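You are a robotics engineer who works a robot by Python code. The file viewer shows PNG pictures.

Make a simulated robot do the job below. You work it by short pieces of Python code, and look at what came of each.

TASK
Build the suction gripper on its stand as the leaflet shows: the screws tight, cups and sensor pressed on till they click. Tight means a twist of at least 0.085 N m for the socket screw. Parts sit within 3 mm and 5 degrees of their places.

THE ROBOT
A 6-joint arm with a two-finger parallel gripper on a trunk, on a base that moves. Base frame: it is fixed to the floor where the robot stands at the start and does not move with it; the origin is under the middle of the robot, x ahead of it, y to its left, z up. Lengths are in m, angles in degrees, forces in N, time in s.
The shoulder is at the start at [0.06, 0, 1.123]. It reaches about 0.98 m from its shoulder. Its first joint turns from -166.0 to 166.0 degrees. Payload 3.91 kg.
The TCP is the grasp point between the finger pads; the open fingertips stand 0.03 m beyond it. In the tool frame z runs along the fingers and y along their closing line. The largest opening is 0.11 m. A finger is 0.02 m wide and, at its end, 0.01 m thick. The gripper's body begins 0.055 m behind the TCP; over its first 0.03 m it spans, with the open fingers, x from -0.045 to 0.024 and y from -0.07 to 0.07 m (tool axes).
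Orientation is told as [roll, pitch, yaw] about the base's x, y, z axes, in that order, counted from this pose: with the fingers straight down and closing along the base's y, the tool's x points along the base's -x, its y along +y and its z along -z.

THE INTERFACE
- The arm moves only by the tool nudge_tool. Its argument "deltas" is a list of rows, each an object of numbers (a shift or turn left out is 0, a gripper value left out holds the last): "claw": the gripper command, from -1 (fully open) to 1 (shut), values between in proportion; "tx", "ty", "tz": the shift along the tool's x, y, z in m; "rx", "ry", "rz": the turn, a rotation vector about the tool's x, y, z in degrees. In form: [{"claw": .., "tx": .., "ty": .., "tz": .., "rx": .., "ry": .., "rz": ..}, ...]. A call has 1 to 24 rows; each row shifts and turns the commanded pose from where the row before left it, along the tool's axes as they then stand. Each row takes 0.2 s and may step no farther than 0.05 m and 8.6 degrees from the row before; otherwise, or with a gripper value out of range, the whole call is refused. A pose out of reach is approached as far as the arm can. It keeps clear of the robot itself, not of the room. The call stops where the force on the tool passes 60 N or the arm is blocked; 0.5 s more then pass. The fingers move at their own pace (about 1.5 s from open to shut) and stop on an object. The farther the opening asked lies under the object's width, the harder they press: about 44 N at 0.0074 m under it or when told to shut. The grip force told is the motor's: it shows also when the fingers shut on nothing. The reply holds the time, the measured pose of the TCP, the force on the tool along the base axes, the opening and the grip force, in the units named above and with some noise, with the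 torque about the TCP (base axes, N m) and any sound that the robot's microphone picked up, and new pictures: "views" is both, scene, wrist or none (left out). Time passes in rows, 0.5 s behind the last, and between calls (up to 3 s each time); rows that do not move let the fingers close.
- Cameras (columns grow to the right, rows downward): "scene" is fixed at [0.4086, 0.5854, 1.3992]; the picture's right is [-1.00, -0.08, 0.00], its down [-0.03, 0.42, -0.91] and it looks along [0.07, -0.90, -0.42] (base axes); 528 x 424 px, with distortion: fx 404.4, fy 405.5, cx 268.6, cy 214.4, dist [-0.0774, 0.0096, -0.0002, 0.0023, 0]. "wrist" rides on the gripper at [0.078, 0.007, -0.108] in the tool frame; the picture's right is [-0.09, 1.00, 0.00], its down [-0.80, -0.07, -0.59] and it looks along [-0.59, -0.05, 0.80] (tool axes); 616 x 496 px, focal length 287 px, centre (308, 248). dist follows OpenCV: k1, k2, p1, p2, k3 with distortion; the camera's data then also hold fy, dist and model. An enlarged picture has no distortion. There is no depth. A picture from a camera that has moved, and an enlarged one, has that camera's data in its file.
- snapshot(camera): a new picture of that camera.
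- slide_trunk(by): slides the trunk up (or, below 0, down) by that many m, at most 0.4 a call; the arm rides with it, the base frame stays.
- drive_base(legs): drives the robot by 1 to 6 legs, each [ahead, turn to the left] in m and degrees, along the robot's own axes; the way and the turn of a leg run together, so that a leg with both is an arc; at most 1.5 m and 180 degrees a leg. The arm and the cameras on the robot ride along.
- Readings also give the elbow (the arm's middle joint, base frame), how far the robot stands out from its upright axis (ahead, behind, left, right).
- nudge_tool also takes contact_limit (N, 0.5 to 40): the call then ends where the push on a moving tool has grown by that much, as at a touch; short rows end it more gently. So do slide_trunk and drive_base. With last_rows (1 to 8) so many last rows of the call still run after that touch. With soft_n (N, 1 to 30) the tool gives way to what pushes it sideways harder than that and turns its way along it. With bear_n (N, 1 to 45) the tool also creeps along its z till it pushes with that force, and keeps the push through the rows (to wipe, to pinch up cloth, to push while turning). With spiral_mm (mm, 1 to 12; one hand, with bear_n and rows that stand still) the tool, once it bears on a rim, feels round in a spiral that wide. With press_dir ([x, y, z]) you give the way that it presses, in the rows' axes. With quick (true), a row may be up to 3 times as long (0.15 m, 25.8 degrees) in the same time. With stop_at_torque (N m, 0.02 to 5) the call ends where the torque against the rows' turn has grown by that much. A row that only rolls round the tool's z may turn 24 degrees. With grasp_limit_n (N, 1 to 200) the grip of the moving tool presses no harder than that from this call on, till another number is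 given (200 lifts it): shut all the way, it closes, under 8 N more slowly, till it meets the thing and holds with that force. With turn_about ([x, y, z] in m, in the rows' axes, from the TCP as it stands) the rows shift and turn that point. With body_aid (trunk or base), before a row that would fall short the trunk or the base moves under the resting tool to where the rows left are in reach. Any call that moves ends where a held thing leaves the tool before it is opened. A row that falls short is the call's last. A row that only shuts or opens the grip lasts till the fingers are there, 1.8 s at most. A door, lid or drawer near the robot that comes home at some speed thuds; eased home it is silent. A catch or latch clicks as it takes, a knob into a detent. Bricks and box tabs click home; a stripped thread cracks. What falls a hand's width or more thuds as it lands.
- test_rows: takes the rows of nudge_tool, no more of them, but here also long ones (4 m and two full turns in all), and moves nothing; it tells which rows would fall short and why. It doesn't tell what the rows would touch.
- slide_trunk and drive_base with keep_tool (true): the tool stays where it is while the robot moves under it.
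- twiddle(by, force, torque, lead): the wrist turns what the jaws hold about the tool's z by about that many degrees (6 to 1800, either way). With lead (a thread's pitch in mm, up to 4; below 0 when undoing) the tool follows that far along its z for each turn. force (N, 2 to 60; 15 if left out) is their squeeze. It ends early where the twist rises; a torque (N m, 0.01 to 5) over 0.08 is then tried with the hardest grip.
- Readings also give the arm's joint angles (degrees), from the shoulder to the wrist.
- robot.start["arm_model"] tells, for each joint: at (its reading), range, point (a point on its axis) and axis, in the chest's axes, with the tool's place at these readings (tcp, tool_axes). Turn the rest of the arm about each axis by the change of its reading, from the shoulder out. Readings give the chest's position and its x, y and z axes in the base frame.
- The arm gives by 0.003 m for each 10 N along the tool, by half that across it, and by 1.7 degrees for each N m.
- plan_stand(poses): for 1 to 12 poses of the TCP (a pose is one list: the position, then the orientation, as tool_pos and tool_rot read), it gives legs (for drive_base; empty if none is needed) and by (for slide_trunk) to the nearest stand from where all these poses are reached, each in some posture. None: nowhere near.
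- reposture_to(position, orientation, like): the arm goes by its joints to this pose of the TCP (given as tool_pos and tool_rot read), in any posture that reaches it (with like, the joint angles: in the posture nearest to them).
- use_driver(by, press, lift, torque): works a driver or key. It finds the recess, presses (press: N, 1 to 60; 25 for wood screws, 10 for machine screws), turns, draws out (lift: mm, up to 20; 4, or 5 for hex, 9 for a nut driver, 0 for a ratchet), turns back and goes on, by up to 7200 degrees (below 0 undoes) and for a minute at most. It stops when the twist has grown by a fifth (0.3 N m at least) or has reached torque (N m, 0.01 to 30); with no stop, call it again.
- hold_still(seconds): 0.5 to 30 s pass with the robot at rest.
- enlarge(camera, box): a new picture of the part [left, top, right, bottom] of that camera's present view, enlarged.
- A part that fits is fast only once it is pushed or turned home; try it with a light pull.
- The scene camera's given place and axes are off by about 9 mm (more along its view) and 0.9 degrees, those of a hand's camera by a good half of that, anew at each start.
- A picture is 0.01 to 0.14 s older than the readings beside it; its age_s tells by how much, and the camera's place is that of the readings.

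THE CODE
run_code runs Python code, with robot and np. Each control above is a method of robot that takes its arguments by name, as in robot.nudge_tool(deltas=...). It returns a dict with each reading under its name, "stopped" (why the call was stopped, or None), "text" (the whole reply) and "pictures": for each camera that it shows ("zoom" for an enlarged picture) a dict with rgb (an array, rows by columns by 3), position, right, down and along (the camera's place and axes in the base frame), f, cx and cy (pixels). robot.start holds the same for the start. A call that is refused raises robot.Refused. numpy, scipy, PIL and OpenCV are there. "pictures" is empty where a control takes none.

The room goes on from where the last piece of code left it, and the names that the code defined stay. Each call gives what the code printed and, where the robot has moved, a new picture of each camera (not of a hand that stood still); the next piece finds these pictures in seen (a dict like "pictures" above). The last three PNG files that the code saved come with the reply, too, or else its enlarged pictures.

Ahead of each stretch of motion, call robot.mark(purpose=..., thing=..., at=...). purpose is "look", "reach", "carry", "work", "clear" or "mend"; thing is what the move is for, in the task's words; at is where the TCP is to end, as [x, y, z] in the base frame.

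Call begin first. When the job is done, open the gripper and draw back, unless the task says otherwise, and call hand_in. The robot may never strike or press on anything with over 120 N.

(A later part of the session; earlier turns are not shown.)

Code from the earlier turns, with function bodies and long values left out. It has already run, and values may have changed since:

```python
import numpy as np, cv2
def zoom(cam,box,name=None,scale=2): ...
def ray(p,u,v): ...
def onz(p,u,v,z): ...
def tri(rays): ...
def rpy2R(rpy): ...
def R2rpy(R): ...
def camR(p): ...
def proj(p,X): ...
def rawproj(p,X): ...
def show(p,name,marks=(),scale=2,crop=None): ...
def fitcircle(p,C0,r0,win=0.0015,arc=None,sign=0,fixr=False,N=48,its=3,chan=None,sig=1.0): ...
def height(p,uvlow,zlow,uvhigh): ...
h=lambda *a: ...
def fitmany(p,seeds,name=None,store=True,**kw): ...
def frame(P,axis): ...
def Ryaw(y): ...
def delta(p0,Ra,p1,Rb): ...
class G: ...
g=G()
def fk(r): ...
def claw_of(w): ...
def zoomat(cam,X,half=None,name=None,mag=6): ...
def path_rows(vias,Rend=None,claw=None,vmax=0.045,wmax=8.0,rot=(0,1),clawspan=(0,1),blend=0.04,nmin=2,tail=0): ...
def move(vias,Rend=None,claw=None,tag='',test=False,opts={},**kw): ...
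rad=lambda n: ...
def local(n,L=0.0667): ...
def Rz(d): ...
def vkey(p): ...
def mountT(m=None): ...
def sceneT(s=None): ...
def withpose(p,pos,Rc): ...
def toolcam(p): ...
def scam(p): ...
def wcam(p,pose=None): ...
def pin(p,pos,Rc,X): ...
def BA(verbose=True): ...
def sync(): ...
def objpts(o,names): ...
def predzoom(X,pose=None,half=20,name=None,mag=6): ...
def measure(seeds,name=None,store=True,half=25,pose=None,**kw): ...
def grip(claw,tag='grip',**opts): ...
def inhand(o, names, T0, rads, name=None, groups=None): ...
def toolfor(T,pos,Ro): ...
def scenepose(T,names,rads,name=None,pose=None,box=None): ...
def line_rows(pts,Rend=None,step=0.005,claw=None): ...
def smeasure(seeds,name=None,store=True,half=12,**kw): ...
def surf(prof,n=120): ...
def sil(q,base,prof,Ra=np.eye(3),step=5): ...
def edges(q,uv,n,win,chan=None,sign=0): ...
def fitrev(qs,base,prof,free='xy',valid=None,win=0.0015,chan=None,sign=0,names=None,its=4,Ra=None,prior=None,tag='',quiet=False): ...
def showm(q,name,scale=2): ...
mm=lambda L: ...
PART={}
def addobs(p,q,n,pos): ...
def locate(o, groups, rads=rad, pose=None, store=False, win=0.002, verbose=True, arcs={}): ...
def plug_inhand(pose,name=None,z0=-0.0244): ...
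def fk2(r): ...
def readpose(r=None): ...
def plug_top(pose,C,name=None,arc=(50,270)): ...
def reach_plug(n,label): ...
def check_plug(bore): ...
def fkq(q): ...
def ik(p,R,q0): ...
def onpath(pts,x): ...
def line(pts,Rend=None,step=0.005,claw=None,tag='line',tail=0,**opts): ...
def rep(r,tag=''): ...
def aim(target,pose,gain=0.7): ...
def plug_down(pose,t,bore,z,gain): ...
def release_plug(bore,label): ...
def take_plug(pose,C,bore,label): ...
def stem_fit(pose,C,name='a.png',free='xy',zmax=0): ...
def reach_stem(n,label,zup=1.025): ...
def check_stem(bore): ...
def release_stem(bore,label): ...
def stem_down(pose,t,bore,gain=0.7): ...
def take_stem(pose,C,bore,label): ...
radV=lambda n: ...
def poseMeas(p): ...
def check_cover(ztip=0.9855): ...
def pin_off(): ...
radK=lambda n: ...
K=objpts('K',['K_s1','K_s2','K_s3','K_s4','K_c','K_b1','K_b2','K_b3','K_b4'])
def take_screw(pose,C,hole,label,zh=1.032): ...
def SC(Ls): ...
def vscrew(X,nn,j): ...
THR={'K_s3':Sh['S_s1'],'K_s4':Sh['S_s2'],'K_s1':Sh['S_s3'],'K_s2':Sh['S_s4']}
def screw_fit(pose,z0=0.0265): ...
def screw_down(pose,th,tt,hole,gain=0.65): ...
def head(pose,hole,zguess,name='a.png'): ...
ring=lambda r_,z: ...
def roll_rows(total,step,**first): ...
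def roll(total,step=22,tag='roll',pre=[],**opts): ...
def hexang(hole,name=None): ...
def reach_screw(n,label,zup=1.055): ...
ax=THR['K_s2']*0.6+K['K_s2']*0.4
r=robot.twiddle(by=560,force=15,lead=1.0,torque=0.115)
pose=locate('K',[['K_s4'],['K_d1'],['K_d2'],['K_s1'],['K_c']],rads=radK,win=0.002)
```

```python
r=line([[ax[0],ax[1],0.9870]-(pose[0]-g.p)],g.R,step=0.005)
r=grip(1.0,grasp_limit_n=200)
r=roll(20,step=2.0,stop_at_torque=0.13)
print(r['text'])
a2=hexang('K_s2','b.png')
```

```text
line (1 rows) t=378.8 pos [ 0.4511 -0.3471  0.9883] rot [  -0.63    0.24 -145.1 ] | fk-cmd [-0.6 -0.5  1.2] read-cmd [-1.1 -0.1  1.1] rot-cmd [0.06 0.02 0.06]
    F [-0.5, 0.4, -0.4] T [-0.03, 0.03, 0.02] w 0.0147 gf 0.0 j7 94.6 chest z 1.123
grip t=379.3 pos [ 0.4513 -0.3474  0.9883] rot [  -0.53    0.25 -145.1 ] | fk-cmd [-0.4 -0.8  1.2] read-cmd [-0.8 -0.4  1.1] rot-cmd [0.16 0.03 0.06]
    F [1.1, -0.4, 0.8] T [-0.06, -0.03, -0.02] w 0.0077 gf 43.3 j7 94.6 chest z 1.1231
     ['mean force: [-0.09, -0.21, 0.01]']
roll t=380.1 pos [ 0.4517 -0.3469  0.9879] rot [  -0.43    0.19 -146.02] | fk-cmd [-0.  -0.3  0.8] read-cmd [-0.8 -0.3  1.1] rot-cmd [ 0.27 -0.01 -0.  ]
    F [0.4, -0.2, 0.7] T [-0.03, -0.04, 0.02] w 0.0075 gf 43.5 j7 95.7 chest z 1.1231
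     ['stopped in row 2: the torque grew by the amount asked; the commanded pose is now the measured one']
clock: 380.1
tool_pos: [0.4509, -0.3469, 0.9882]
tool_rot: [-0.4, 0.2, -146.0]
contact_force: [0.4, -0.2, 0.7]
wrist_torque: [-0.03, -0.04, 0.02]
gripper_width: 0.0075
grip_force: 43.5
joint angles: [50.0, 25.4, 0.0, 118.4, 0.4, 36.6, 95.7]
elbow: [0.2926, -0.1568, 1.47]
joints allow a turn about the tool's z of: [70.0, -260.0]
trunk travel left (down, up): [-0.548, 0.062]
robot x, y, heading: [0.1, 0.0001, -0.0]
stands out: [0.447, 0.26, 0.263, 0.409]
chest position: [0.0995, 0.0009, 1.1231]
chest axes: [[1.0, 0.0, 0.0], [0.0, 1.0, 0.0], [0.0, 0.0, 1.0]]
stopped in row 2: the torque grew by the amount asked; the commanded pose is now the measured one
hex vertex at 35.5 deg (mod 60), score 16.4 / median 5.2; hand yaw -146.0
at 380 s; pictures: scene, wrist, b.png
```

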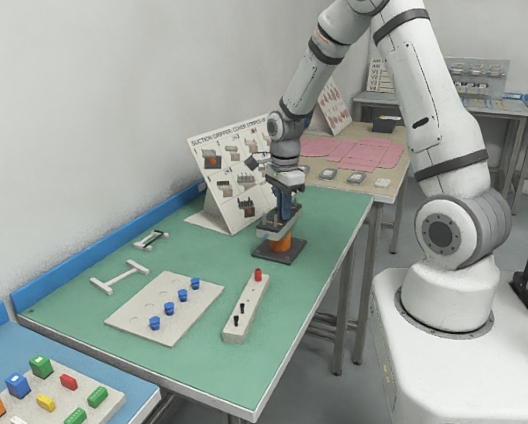

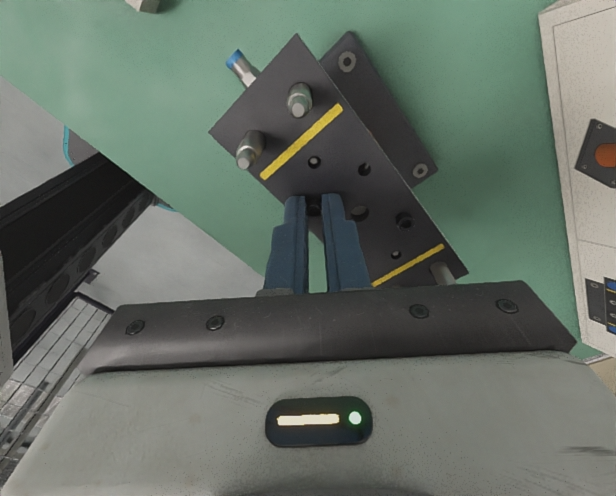

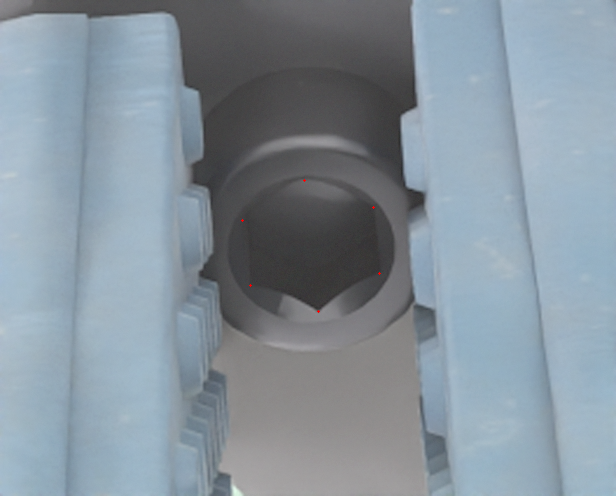

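```python
pose=readpose();g.p,g.R=pose[0].copy(),pose[1].copy()
robot.mark(purpose='clear',thing='second screw',at=[g.p[0],g.p[1],1.03])
r=grip(claw_of(0.017))
pose,f,f2=reach_screw('R2','third screw')
```

```text
grip t=380.7 pos [ 0.4517 -0.3469  0.9878] rot [  -0.43    0.19 -146.02] | fk-cmd [-0.   0.2  0. ] read-cmd [-0.8  0.2  0.1] rot-cmd [-0.01 -0.03  0.01]
    F [-0.5, 0.4, 0.6] T [0.0, 0.0, 0.0] w 0.0165 gf 0.0 j7 95.7 chest z 1.123
     ['mean force: [0.19, 0.14, 0.42]']
 (20 rows) t=385.0 pos [ 0.5215 -0.0709  0.9308] rot [ -0.09  -0.1  -18.91] | fk-cmd [-0.6  0.3 -0.2] read-cmd [-1.1  0.4  0.2] rot-cmd [-0.09 -0.1   0.29]
    F [0.3, 0.2, -0.7] T [-0.01, -0.01, 0.01] w 0.0195 gf 0.2 j7 8.2 chest z 1.1231
pose [ 0.5216 -0.0707  0.9309] [ -0.111   -0.0838 -18.9323]
wrist [ 0.5222 -0.0703  0.8942] shift [ 0.05  0.91 -0.  ] dr -0.00 tilt [ 0. -0.] res mm [0.035] n [80]
both [ 0.5219 -0.0702  0.8948] shift [-0.3   0.11  0.64] dr -0.06 tilt [ 0.  -0.1] res mm [0.021, 0.088] n [81, 25]
at 385 s; pictures: scene, wrist, a.png
```

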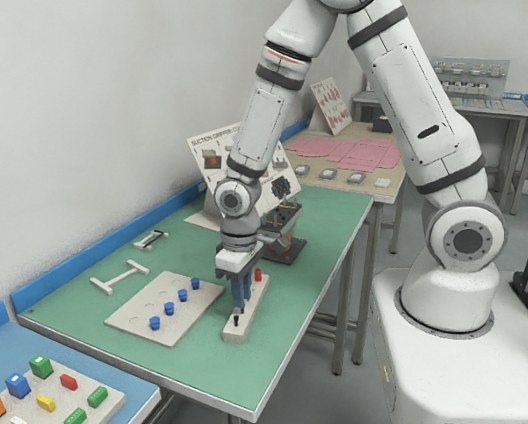

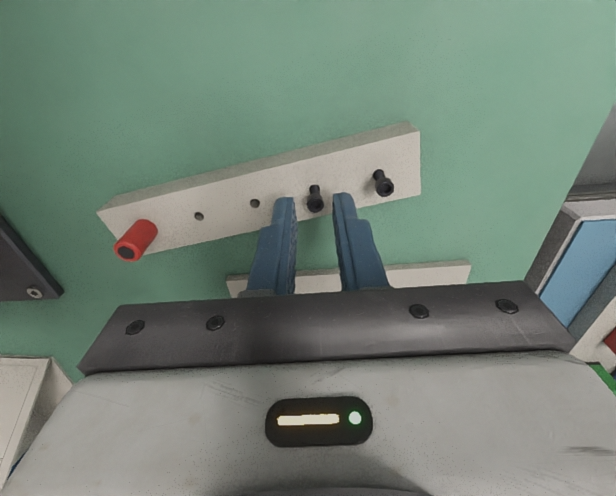

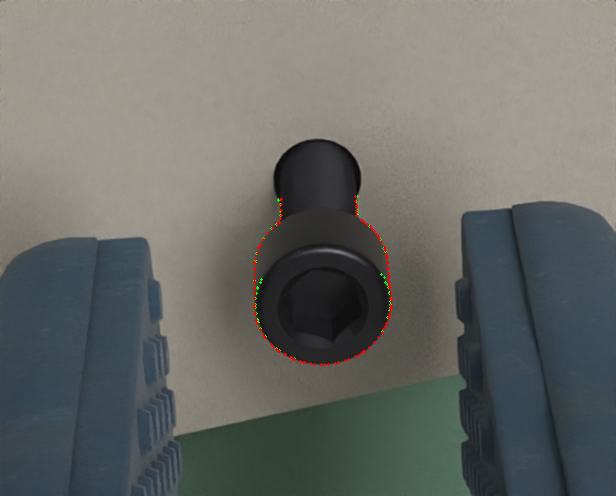

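```python
C=f2['pos'].copy();C[2]=0.8945
take_screw(pose,C,'K_s4','third screw',zh=1.026)
pose=locate('K',[['K_s4'],['K_d1'],['K_d2'],['K_s1'],['K_c']],rads=radK,win=0.002)
th,tt=screw_fit(pose);print(th*1000,tt*1000)
```

```text
line (2 rows) t=385.8 pos [ 0.5209 -0.0701  0.9215] rot [ -0.1    0.   -19.11] | fk-cmd [-1.3  0.3  0.4] read-cmd [-1.   0.   1.1] rot-cmd [-0.1   0.    0.09]
    F [0.1, -0.1, -0.4] T [-0.02, 0.02, 0.0] w 0.0195 gf 0.0 j7 8.5 chest z 1.1231
grip t=387.0 pos [ 0.5219 -0.0703  0.9212] rot [ -0.08  -0.1  -19.11] | fk-cmd [-0.3  0.2  0.1] read-cmd [-1.   0.2  0.7] rot-cmd [-0.08 -0.1   0.09]
    F [-0.3, 0.2, 0.4] T [0.03, 0.04, 0.0] w 0.0085 gf 28.2 j7 8.5 chest z 1.1231
     ['mean force: [-0.06, 0.01, 0.33]']
 (13 rows) t=390.1 pos [ 0.4381 -0.3849  1.0264] rot [ -0.06  -0.08 -19.09] | fk-cmd [-0.3 -0.2  0.4] read-cmd [ 0.   0.9 -0.1] rot-cmd [-0.06 -0.08  0.11]
    F [0.1, 0.1, 1.0] T [0.02, 0.0, 0.01] w 0.0085 gf 28.3 j7 -35.0 chest z 1.1231
reject K_d1 0.00023409228181637902 0.002661381588069922
reject K_d2 0.000398945156481912 0.003727570668918638
located [ 0.4382 -0.3848  1.0266] [ -0.06  -0.07 -19.04] shift [-0.07 -0.17  0.02] [-0.01  0.01  0.03] n 3 cost 0.5
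screw [ 0.4387 -0.3851  1.0002] shift [ 1.   -0.47  0.11] dr -0.00 tilt [-0.3  0.3] res mm [0.014, 0.193] n [113, 40]
[-0.5957 -0.1207 26.3941] [-0.4048 -0.3724 67.3929]
at 390 s; pictures: scene, wrist, a.png, b.png
```

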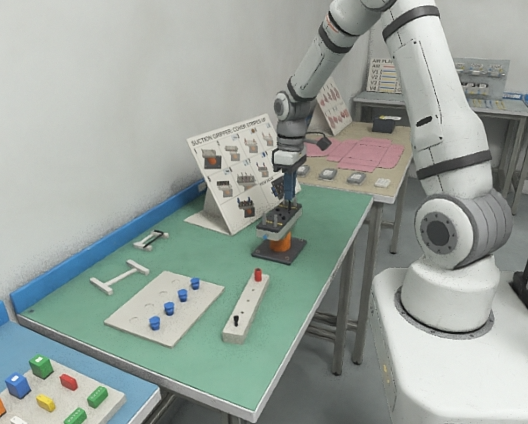

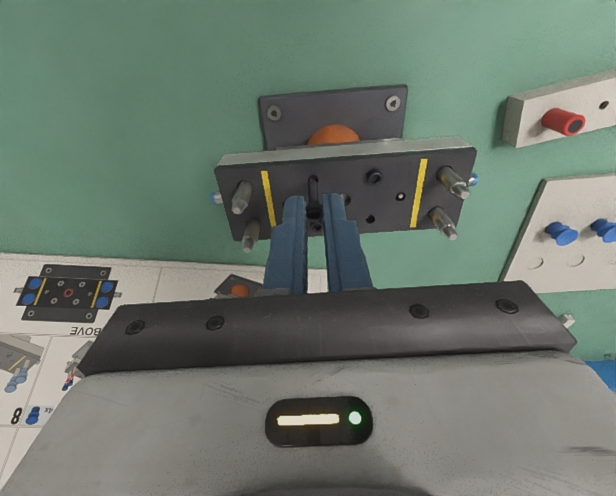

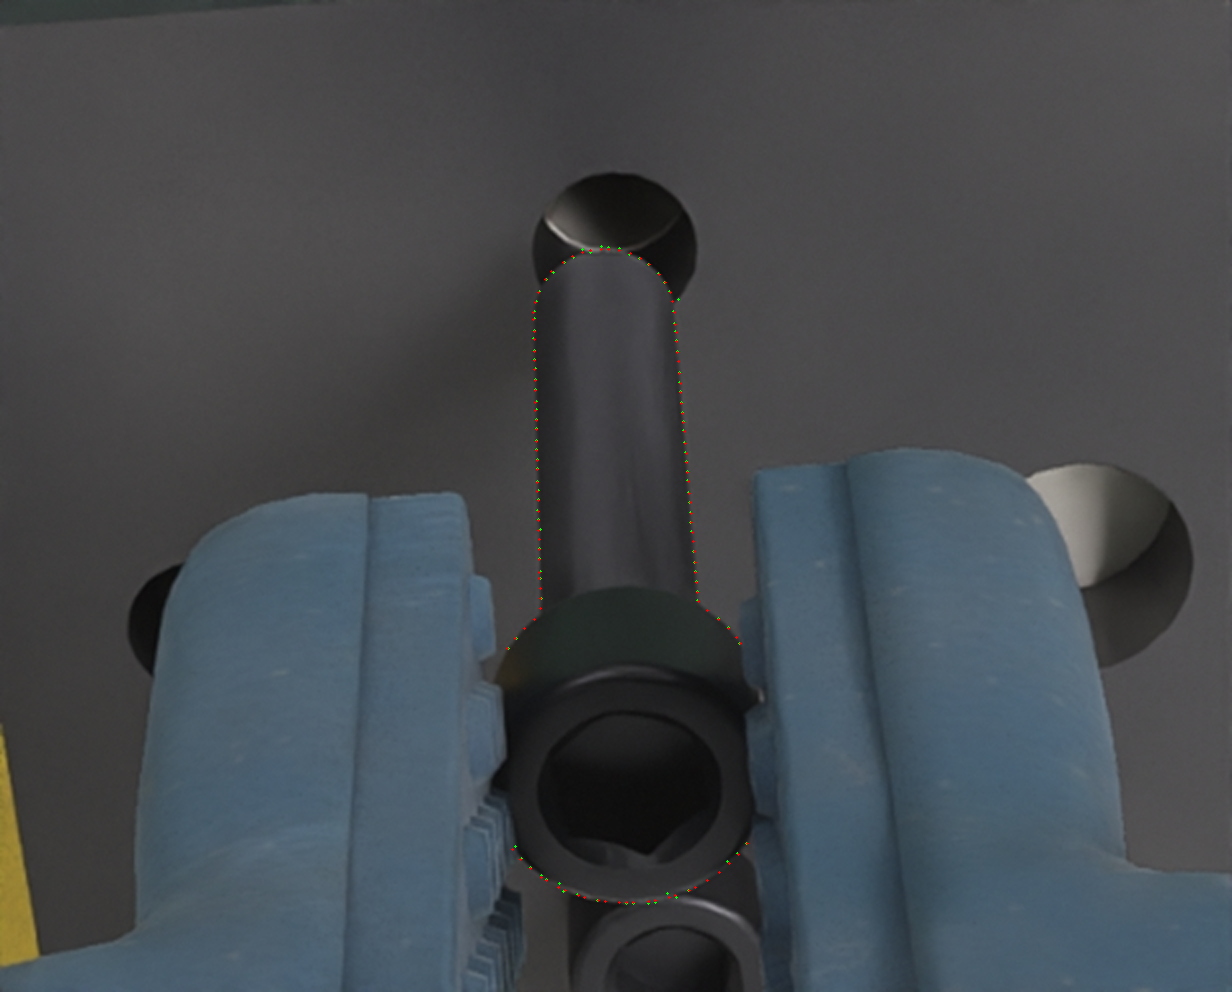

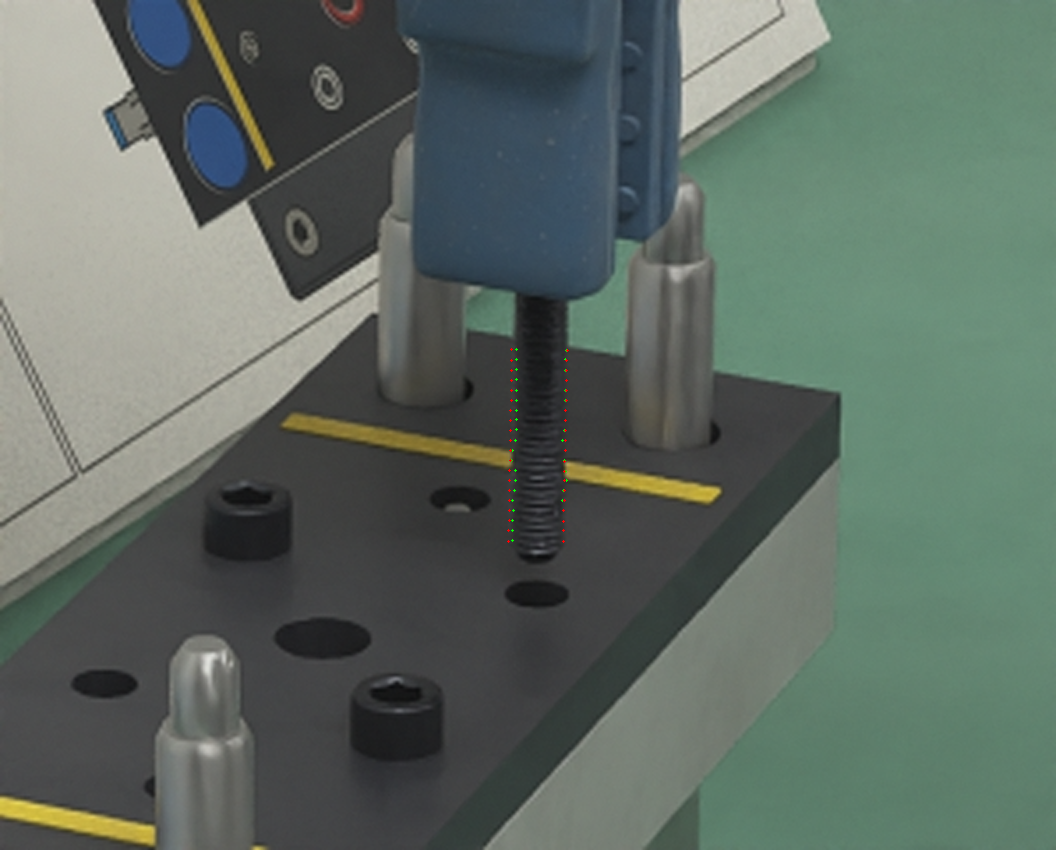

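```python
r=screw_down(pose,th,tt,'K_s4')
pose=locate('K',[['K_d1'],['K_d2'],['K_s1'],['K_c']],rads=radK,win=0.002)
ax=THR['K_s4']*0.6+K['K_s4']*0.4;print('axis',ax,'TCP-axis mm',(pose[0]-ax)[:2]*1000)
X=head(pose,'K_s4',0.9648)
```

```text
line (11 rows) t=392.9 pos [ 0.4383 -0.3837  0.9917] rot [ -0.06  -0.08 -18.99] | fk-cmd [-0.   0.1  2.9] read-cmd [-0.3 -0.3  2.8] rot-cmd [-0.06 -0.08  0.21]
    F [-0.8, -1.0, 1.9] T [-0.03, 0.0, 0.0] w 0.0078 gf 25.2 j7 -35.0 chest z 1.123
     ["stopped in row 11: the force on the tool changed by as much as was asked; the commanded pose now lies on the row's line, as far along as the tool got"]
reject K_d2 0.00026468609846846307 0.0046653247379441765
reject K_c 0.00044690351791370955 0.005559917041869879
located [ 0.4381 -0.384   0.9916] [ -0.05  -0.09 -19.02] shift [-0.05 -0.05 -0.04] [ 0.  0. -0.] n 2 cost 0.0
axis [ 0.4386 -0.3843  0.9366] TCP-axis mm [-0.4993  0.329 ]
head: r 3.299 at z 0.9638 res 0.016 | on axis: top over cover 10.23 mm, side miss 0.05 mm | r there 3.275
at 393 s; pictures: scene, wrist, a.png
```

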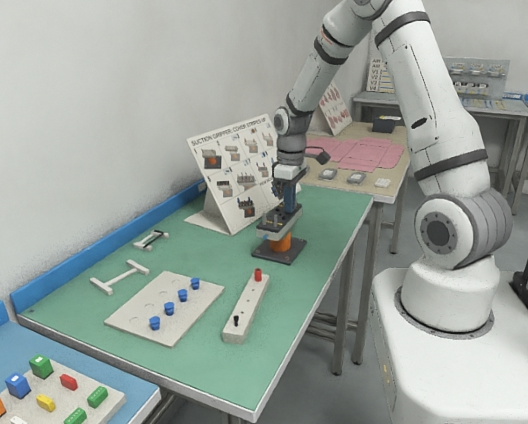

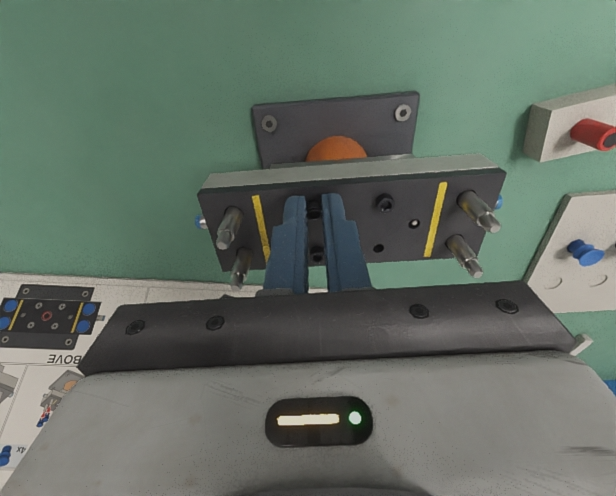

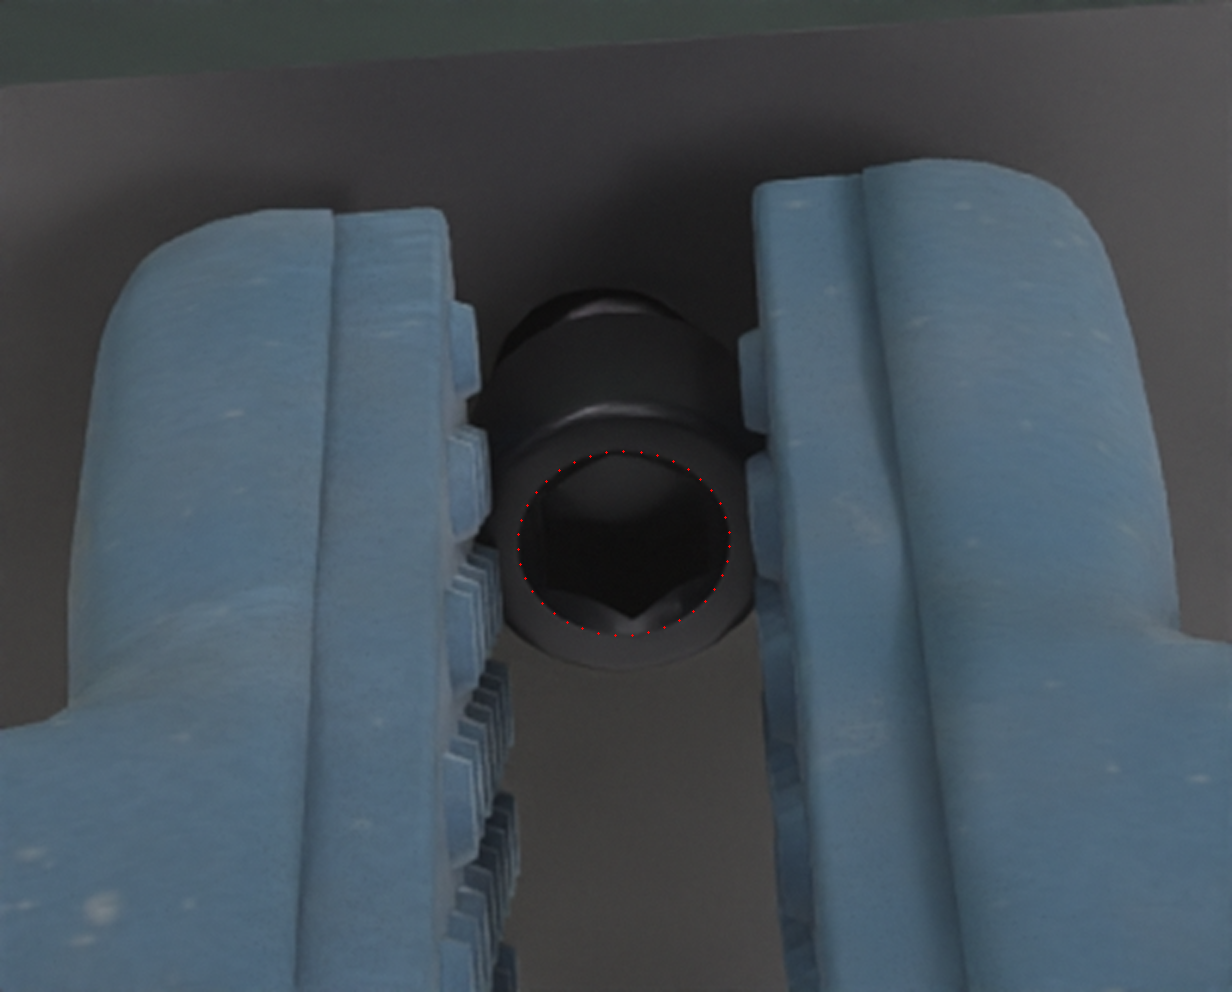

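```python
robot.mark(purpose='work',thing='turn the third screw tight',at=[ax[0],ax[1],0.9875])
r=robot.twiddle(by=1700,force=15,lead=1.2,torque=0.12)
print(r['text']);g.last=r
pose=readpose();g.p,g.R=pose[0].copy(),pose[1].copy()
pose=locate('K',[['K_d1'],['K_d2'],['K_s1'],['K_c']],rads=radK,win=0.002)
print('TCP-axis mm',(pose[0]-ax)[:2]*1000)
X=head(pose,'K_s4',0.9618)
```

```text
clock: 458.2
tool_pos: [0.4384, -0.3839, 0.9879]
tool_rot: [0.2, -0.4, 159.5]
contact_force: [0.0, 0.3, -0.3]
mean force: [0.12, 0.29, 0.26]
wrist_torque: [0.0, -0.02, 0.02]
gripper_width: 0.0147
grip_force: 0.0
joint angles: [53.9, 27.5, 0.0, 114.5, -0.5, 38.4, 146.9]
elbow: [0.2904, -0.1745, 1.4622]
trunk travel left (down, up): [-0.548, 0.062]
robot x, y, heading: [0.1, 0.0001, -0.0]
stands out: [0.437, 0.26, 0.263, 0.445]
chest position: [0.0996, 0.0009, 1.123]
chest axes: [[1.0, 0.0, -0.0001], [0.0, 1.0, 0.0], [0.0001, 0.0, 1.0]]
fingers rolled: 1260.0
strokes: 8
reject K_d1 0.00024873565939377345 0.002746086304332239
located [ 0.439  -0.3845  0.9882] [  0.08  -0.46 159.58] shift [ 0.41 -0.23  0.24] [ 0.01 -0.01  0.03] n 3 cost 0.6
TCP-axis mm [ 0.3465 -0.1833]
head: r 3.295 at z 0.9598 res 0.011 | on axis: top over cover 6.27 mm, side miss 0.02 mm | r there 3.270
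at 458 s; pictures: scene, wrist, a.png
```

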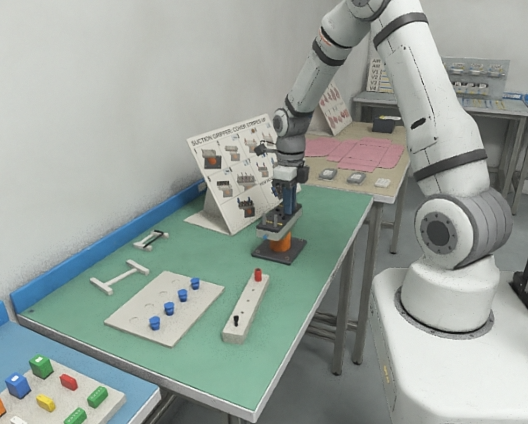

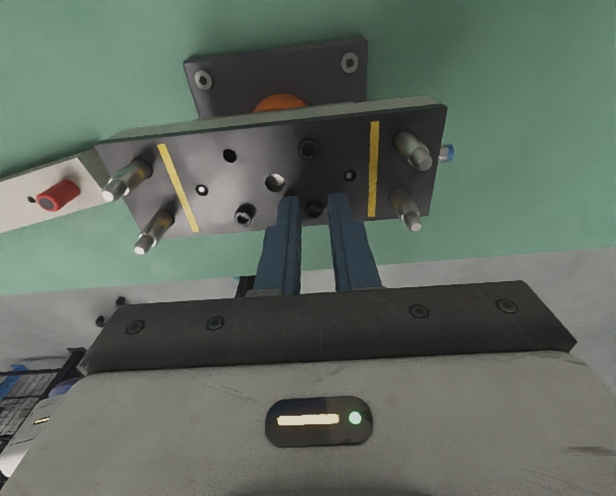

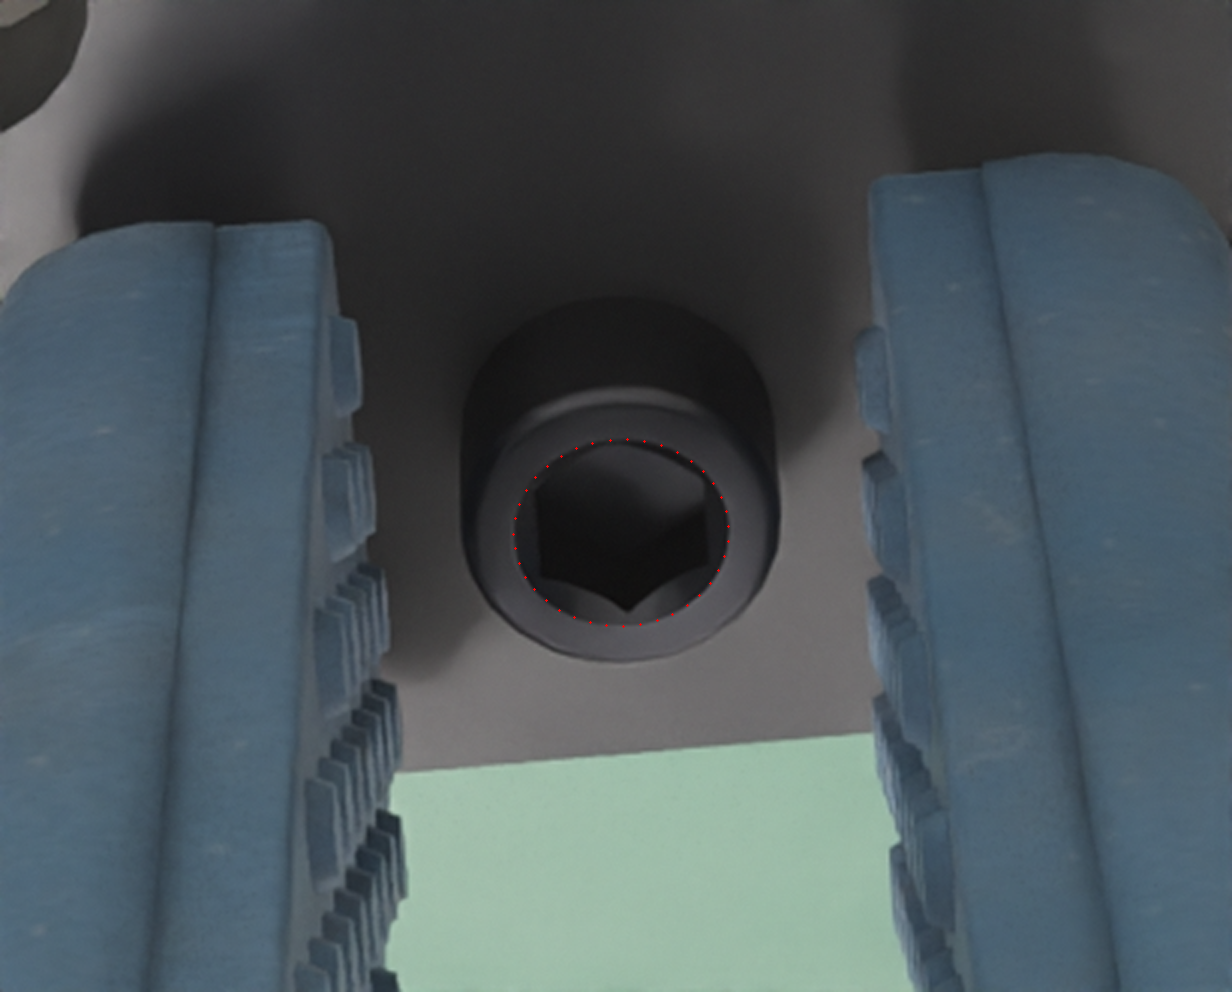

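```python
r=robot.twiddle(by=450,force=15,lead=1.0,torque=0.12)
print(r['text']);g.last=r
pose=readpose();g.p,g.R=pose[0].copy(),pose[1].copy()
pose=locate('K',[['K_d1'],['K_d2'],['K_s1'],['K_c']],rads=radK,win=0.002)
print('TCP-axis mm',(pose[0]-ax)[:2]*1000)
X=head(pose,'K_s4',0.9606);a1=hexang('K_s4','b.png')
```

```text
clock: 486.5
tool_pos: [0.4386, -0.3837, 0.9874]
tool_rot: [-0.5, 0.3, -32.1]
contact_force: [0.3, -0.2, -0.7]
mean force: [0.19, 0.04, 0.11]
wrist_torque: [0.01, -0.01, 0.01]
gripper_width: 0.0147
grip_force: 0.1
joint angles: [53.7, 27.4, 0.0, 114.7, -1.0, 38.0, -20.8]
elbow: [0.2893, -0.1722, 1.4596]
trunk travel left (down, up): [-0.548, 0.062]
robot x, y, heading: [0.1, 0.0001, -0.0]
stands out: [0.399, 0.26, 0.263, 0.444]
chest position: [0.0996, 0.0009, 1.123]
chest axes: [[1.0, 0.0, -0.0001], [0.0, 1.0, 0.0], [0.0001, 0.0, 1.0]]
fingers rolled: 184.0
strokes: 4
stopped: the twist at the wrist rose to the torque asked for
reject K_d1 0.00024201507647548604 0.002727684717668416
reject K_d2 0.0004154961431968155 0.0036112655877997874
reject K_c 0.0004258482963705799 0.005796203155440077
located [ 0.4386 -0.3839  0.988 ] [ -0.53   0.3  -32.14] shift [-0.19 -0.07 -0.13] [-0.  0.  0.] n 1 cost 0.1
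TCP-axis mm [0.0138 0.3774]
head: r 3.323 at z 0.9596 res 0.028 | on axis: top over cover 6.25 mm, side miss 0.03 mm | r there 3.294
hex vertex at 30.5 deg (mod 60), score 16.7 / median 5.3; hand yaw -32.1
at 487 s; pictures: scene, wrist, a.png, b.png
```

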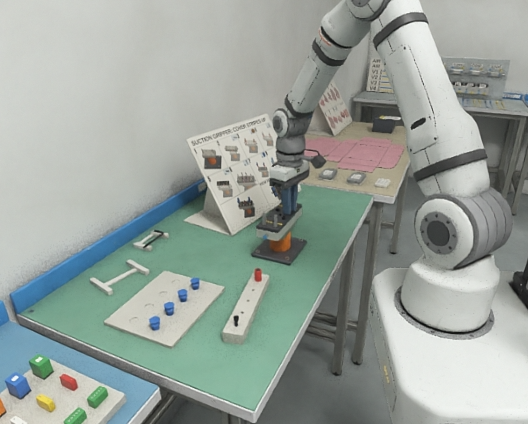

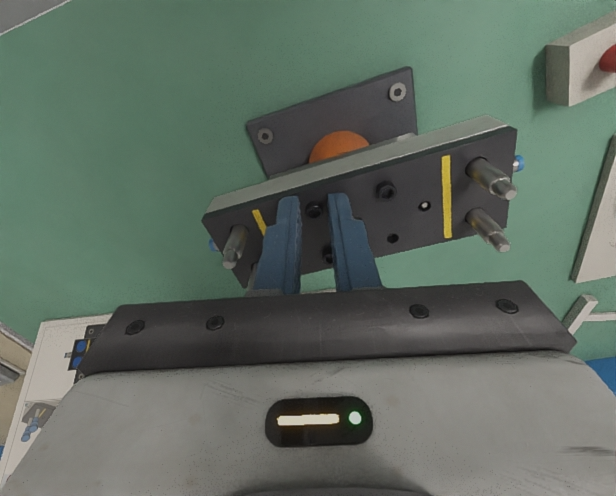

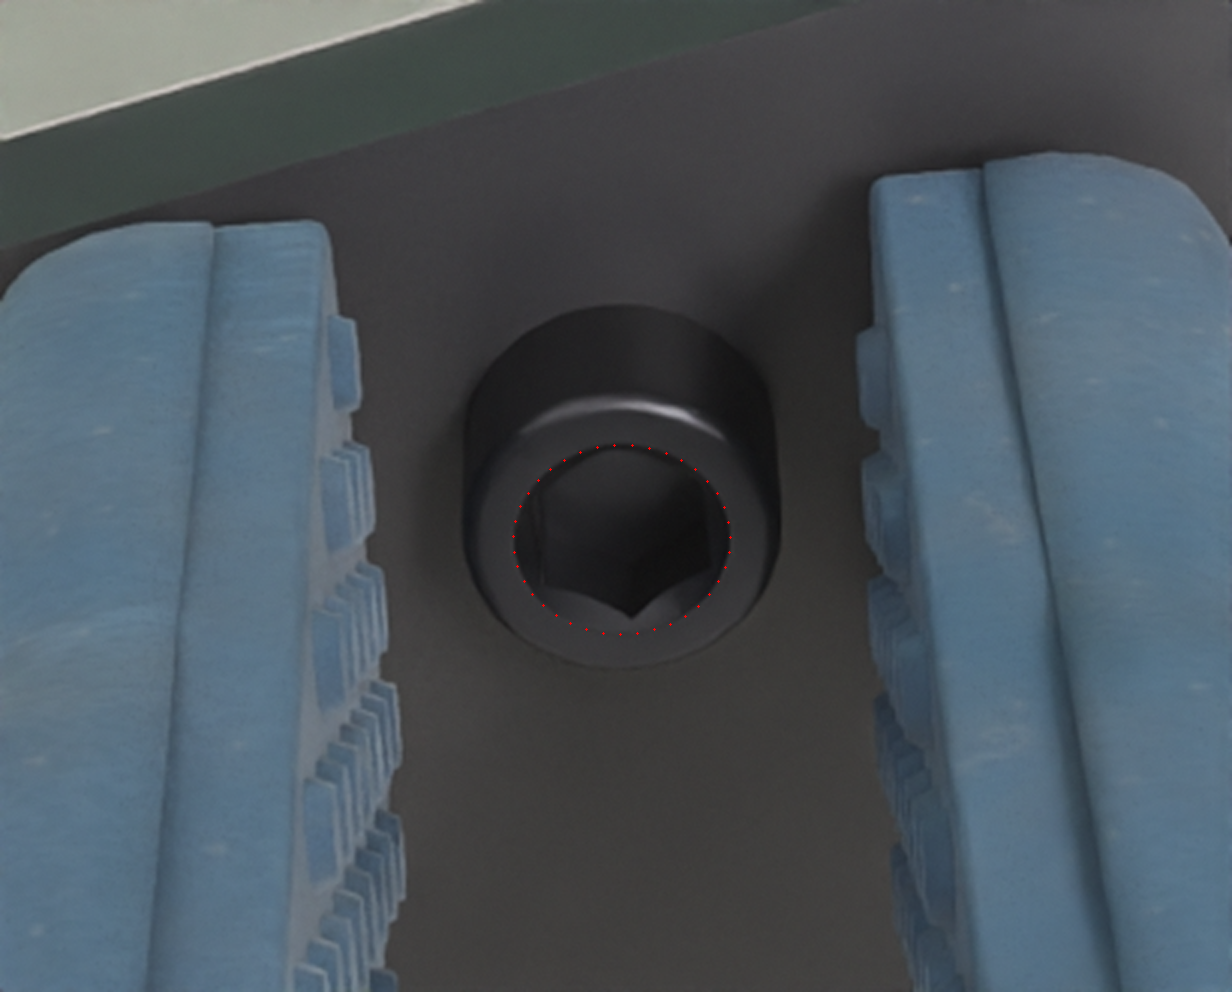

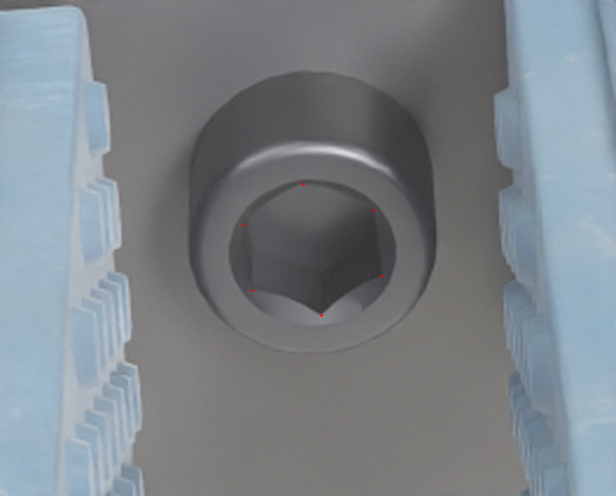

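```python
pose,f,f2=reach_screw('R1','fourth screw')
```

```text
(14 rows) t=489.8 pos [ 0.5293 -0.032   0.9311] rot [ -0.06   0.09 -19.3 ] | fk-cmd [ 0.5 -0.4  0.1] read-cmd [-0.6  0.7 -0.8] rot-cmd [-0.06  0.09 -0.1 ]
    F [0.5, -0.2, 1.2] T [0.01, 0.03, -0.01] w 0.0199 gf 0.0 j7 14.5 chest z 1.1231
pose [ 0.5291 -0.0316  0.9309] [ -0.0519   0.1061 -19.3008]
wrist [ 0.5291 -0.0311  0.8942] shift [ 0.32  0.57 -0.  ] dr -0.00 tilt [ 0. -0.] res mm [0.028] n [80]
both [ 0.5288 -0.031   0.8949] shift [-0.26  0.09  0.66] dr -0.05 tilt [0.4 1. ] res mm [0.025, 0.082] n [82, 25]
at 490 s; pictures: scene, wrist, a.png
```

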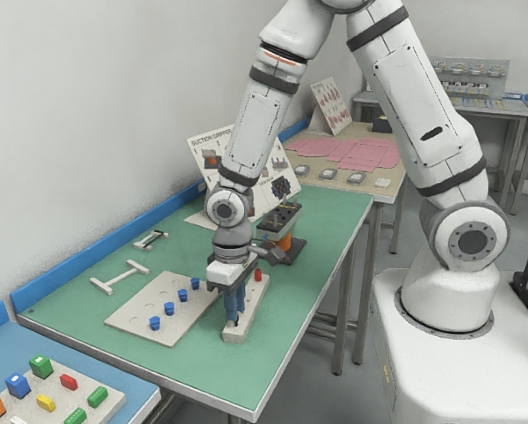

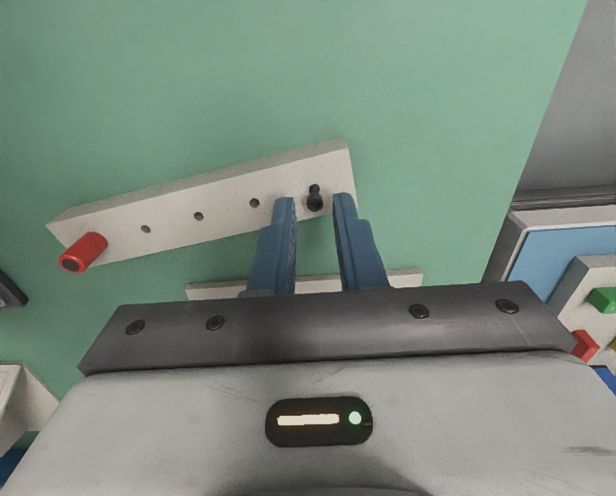

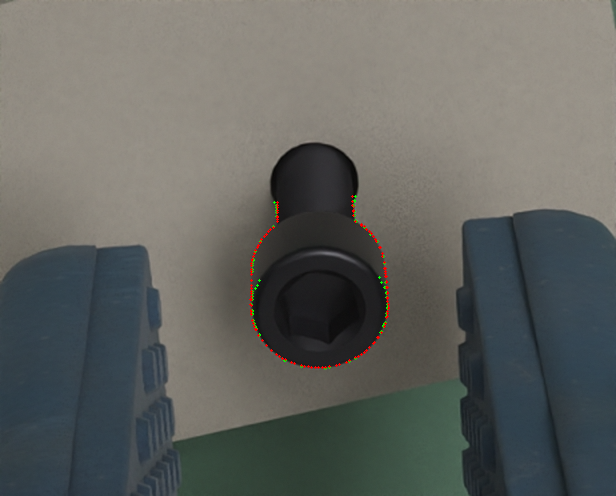

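```python
pN1,qN1=predzoom(np.array([PART['N'],PART['N']-[0,0,0.027]]),pose=pose,mag=6,half=20)
C=(f['pos']+f2['pos'])/2;C[2]=0.8942
take_screw(pose,C,'K_s1','fourth screw',zh=1.026)
pose=locate('K',[['K_s1'],['K_d1'],['K_d2'],['K_c']],rads=radK,win=0.002)
th,tt=screw_fit(pose);print(th*1000,tt*1000)
```

```text
line (3 rows) t=490.7 pos [ 0.5294 -0.032   0.9198] rot [ -0.07   0.11 -19.3 ] | fk-cmd [ 0.7 -1.  -1. ] read-cmd [ 0.4 -0.4 -1.2] rot-cmd [-0.07  0.11 -0.1 ]
    F [1.3, -0.1, 0.4] T [-0.02, 0.01, 0.04] w 0.0199 gf 0.2 j7 14.5 chest z 1.123
grip t=491.7 pos [ 0.5291 -0.0313  0.9199] rot [ -0.09   0.2  -19.2 ] | fk-cmd [ 0.4 -0.3 -0.9] read-cmd [ 0.4 -0.4 -1.1] rot-cmd [-0.09  0.2   0.  ]
    F [-0.9, 0.8, 0.1] T [-0.01, -0.02, 0.0] w 0.0087 gf 23.7 j7 14.5 chest z 1.123
     ['mean force: [0.39, -0.02, -0.28]']
 (13 rows) t=494.7 pos [ 0.483  -0.3584  1.0274] rot [ -0.16  -0.13 -19.22] | fk-cmd [-0.9 -0.1  1.4] read-cmd [-1.3 -0.3  0.9] rot-cmd [-0.16 -0.13 -0.02]
    F [0.5, 0.1, 0.5] T [0.02, 0.02, -0.03] w 0.0086 gf 23.9 j7 -28.6 chest z 1.1231
located [ 0.4829 -0.3583  1.0275] [ -0.19  -0.11 -19.21] shift [0.14 0.17 0.2 ] [-0.   -0.    0.03] n 4 cost 0.3
screw [ 0.4819 -0.3581  1.0028] shift [-0.55  0.09  1.73] dr -0.00 tilt [ 0.4 -0.6] res mm [0.013, 0.094] n [111, 40]
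[ 1.04   -0.1039 24.7663] [ 0.831   0.4677 65.7618]
at 495 s; pictures: scene, wrist, a.png, b.png
```

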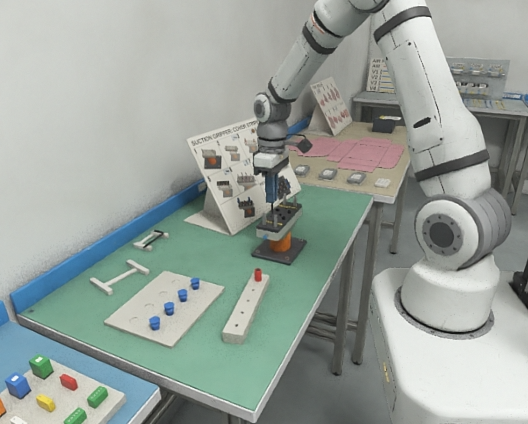

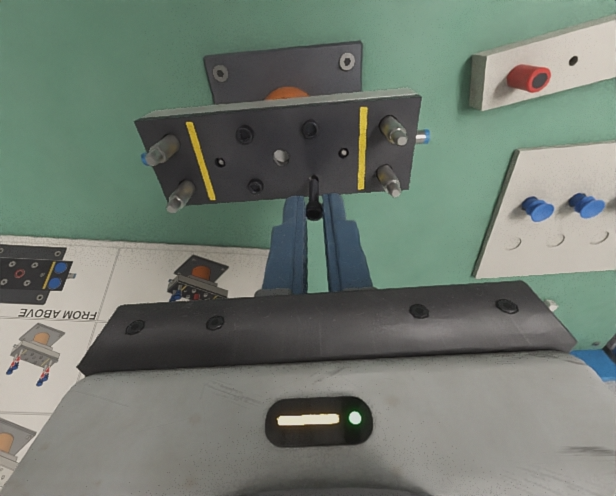

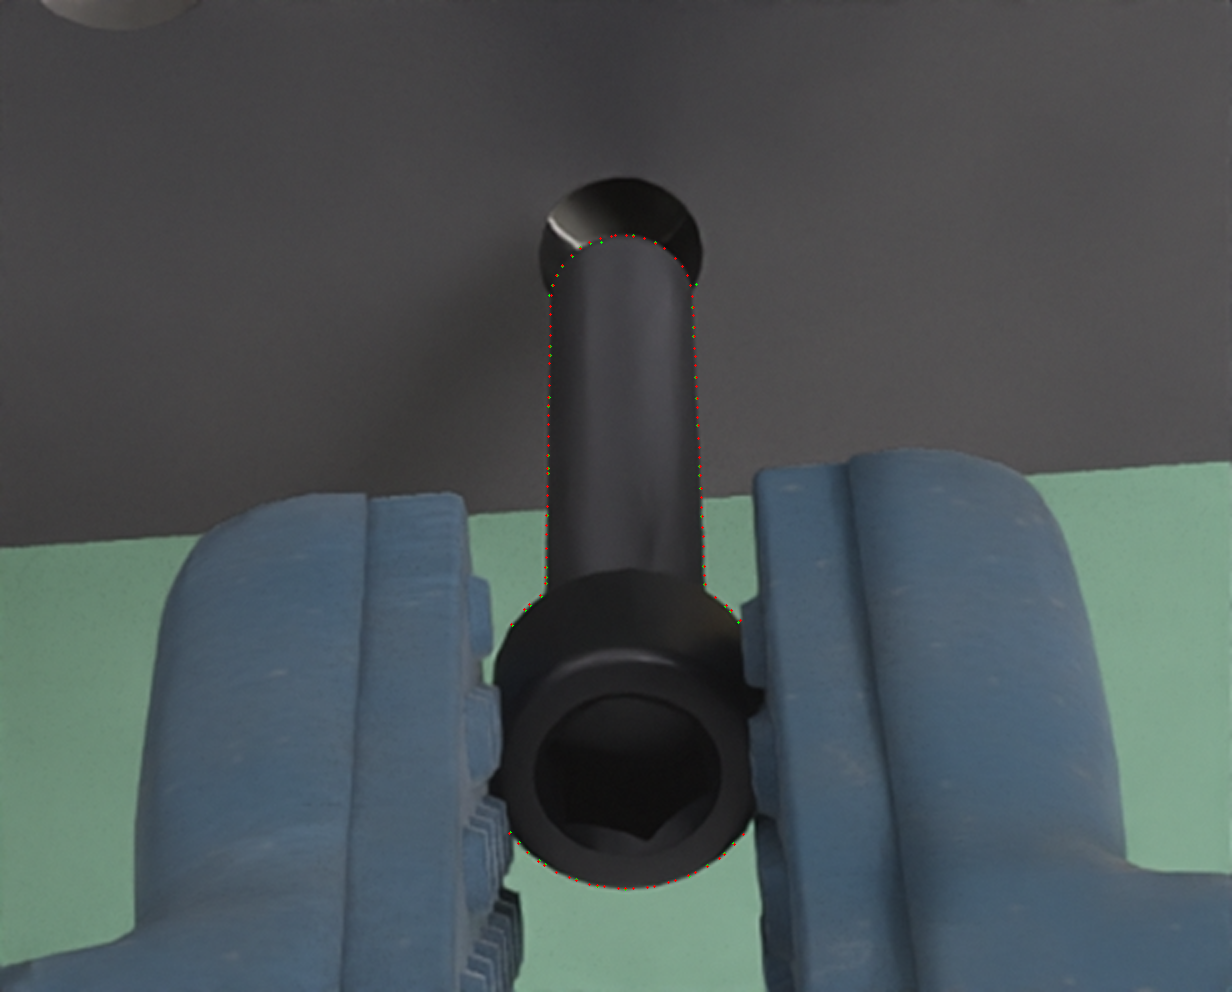

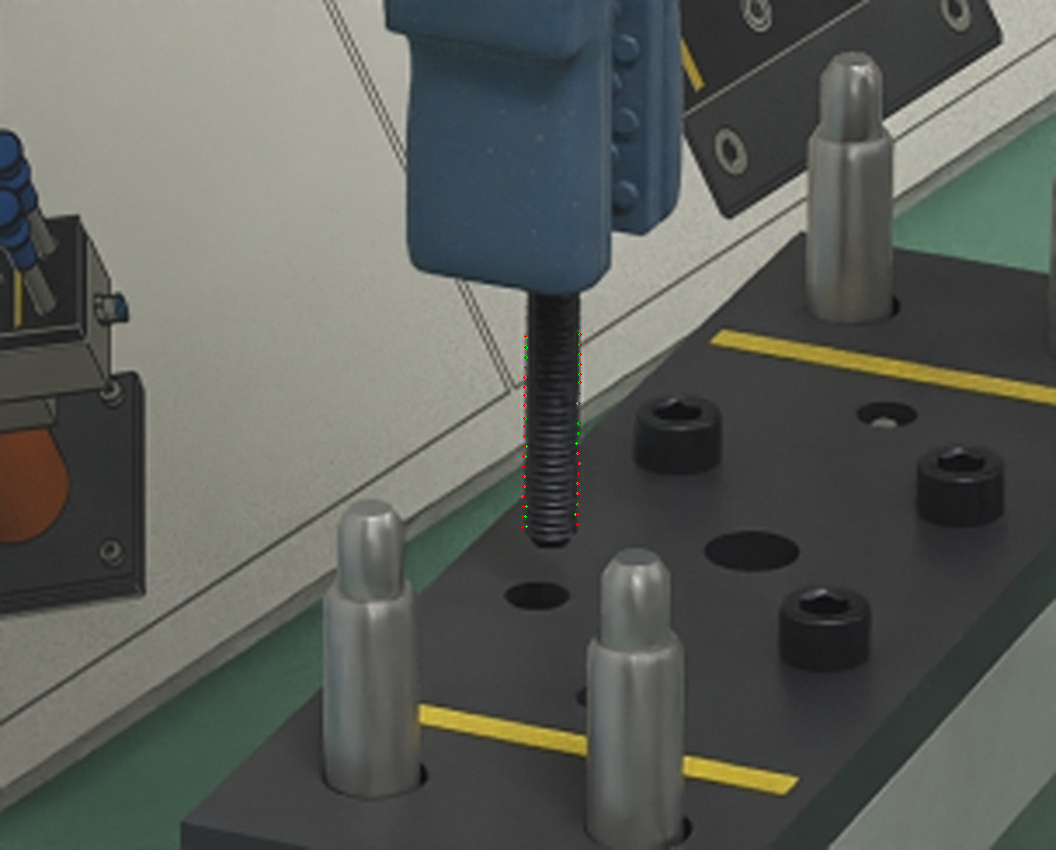

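```python
r=screw_down(pose,th,tt,'K_s1')
pose=locate('K',[['K_d1'],['K_d2'],['K_c']],rads=radK,win=0.002)
ax=THR['K_s1']*0.6+K['K_s1']*0.4;print('axis',ax,'TCP-axis mm',(pose[0]-ax)[:2]*1000)
X=head(pose,'K_s1',0.9648)
```

```text
line (11 rows) t=497.6 pos [ 0.4848 -0.3582  0.9902] rot [ -0.21  -0.11 -19.24] | fk-cmd [-0.4  0.1  3.5] read-cmd [-0.4  0.2  1.6] rot-cmd [-0.21 -0.11 -0.04]
    F [-0.8, 1.2, 1.3] T [-0.01, 0.0, -0.01] w 0.0086 gf 23.5 j7 -28.3 chest z 1.123
     ["stopped in row 11: the force on the tool changed by as much as was asked; the commanded pose now lies on the row's line, as far along as the tool got"]
reject K_d1 0.000243401561648815 0.0027032388048343625
located [ 0.485  -0.3581  0.9898] [ -0.21  -0.1  -19.22] shift [-0.01  0.16 -0.12] [ 0. -0.  0.] n 2 cost 0.1
axis [ 0.484  -0.3579  0.9366] TCP-axis mm [ 0.9994 -0.1514]
head: r 3.298 at z 0.9638 res 0.010 | on axis: top over cover 10.27 mm, side miss 0.06 mm | r there 3.273
at 498 s; pictures: scene, wrist, a.png
```

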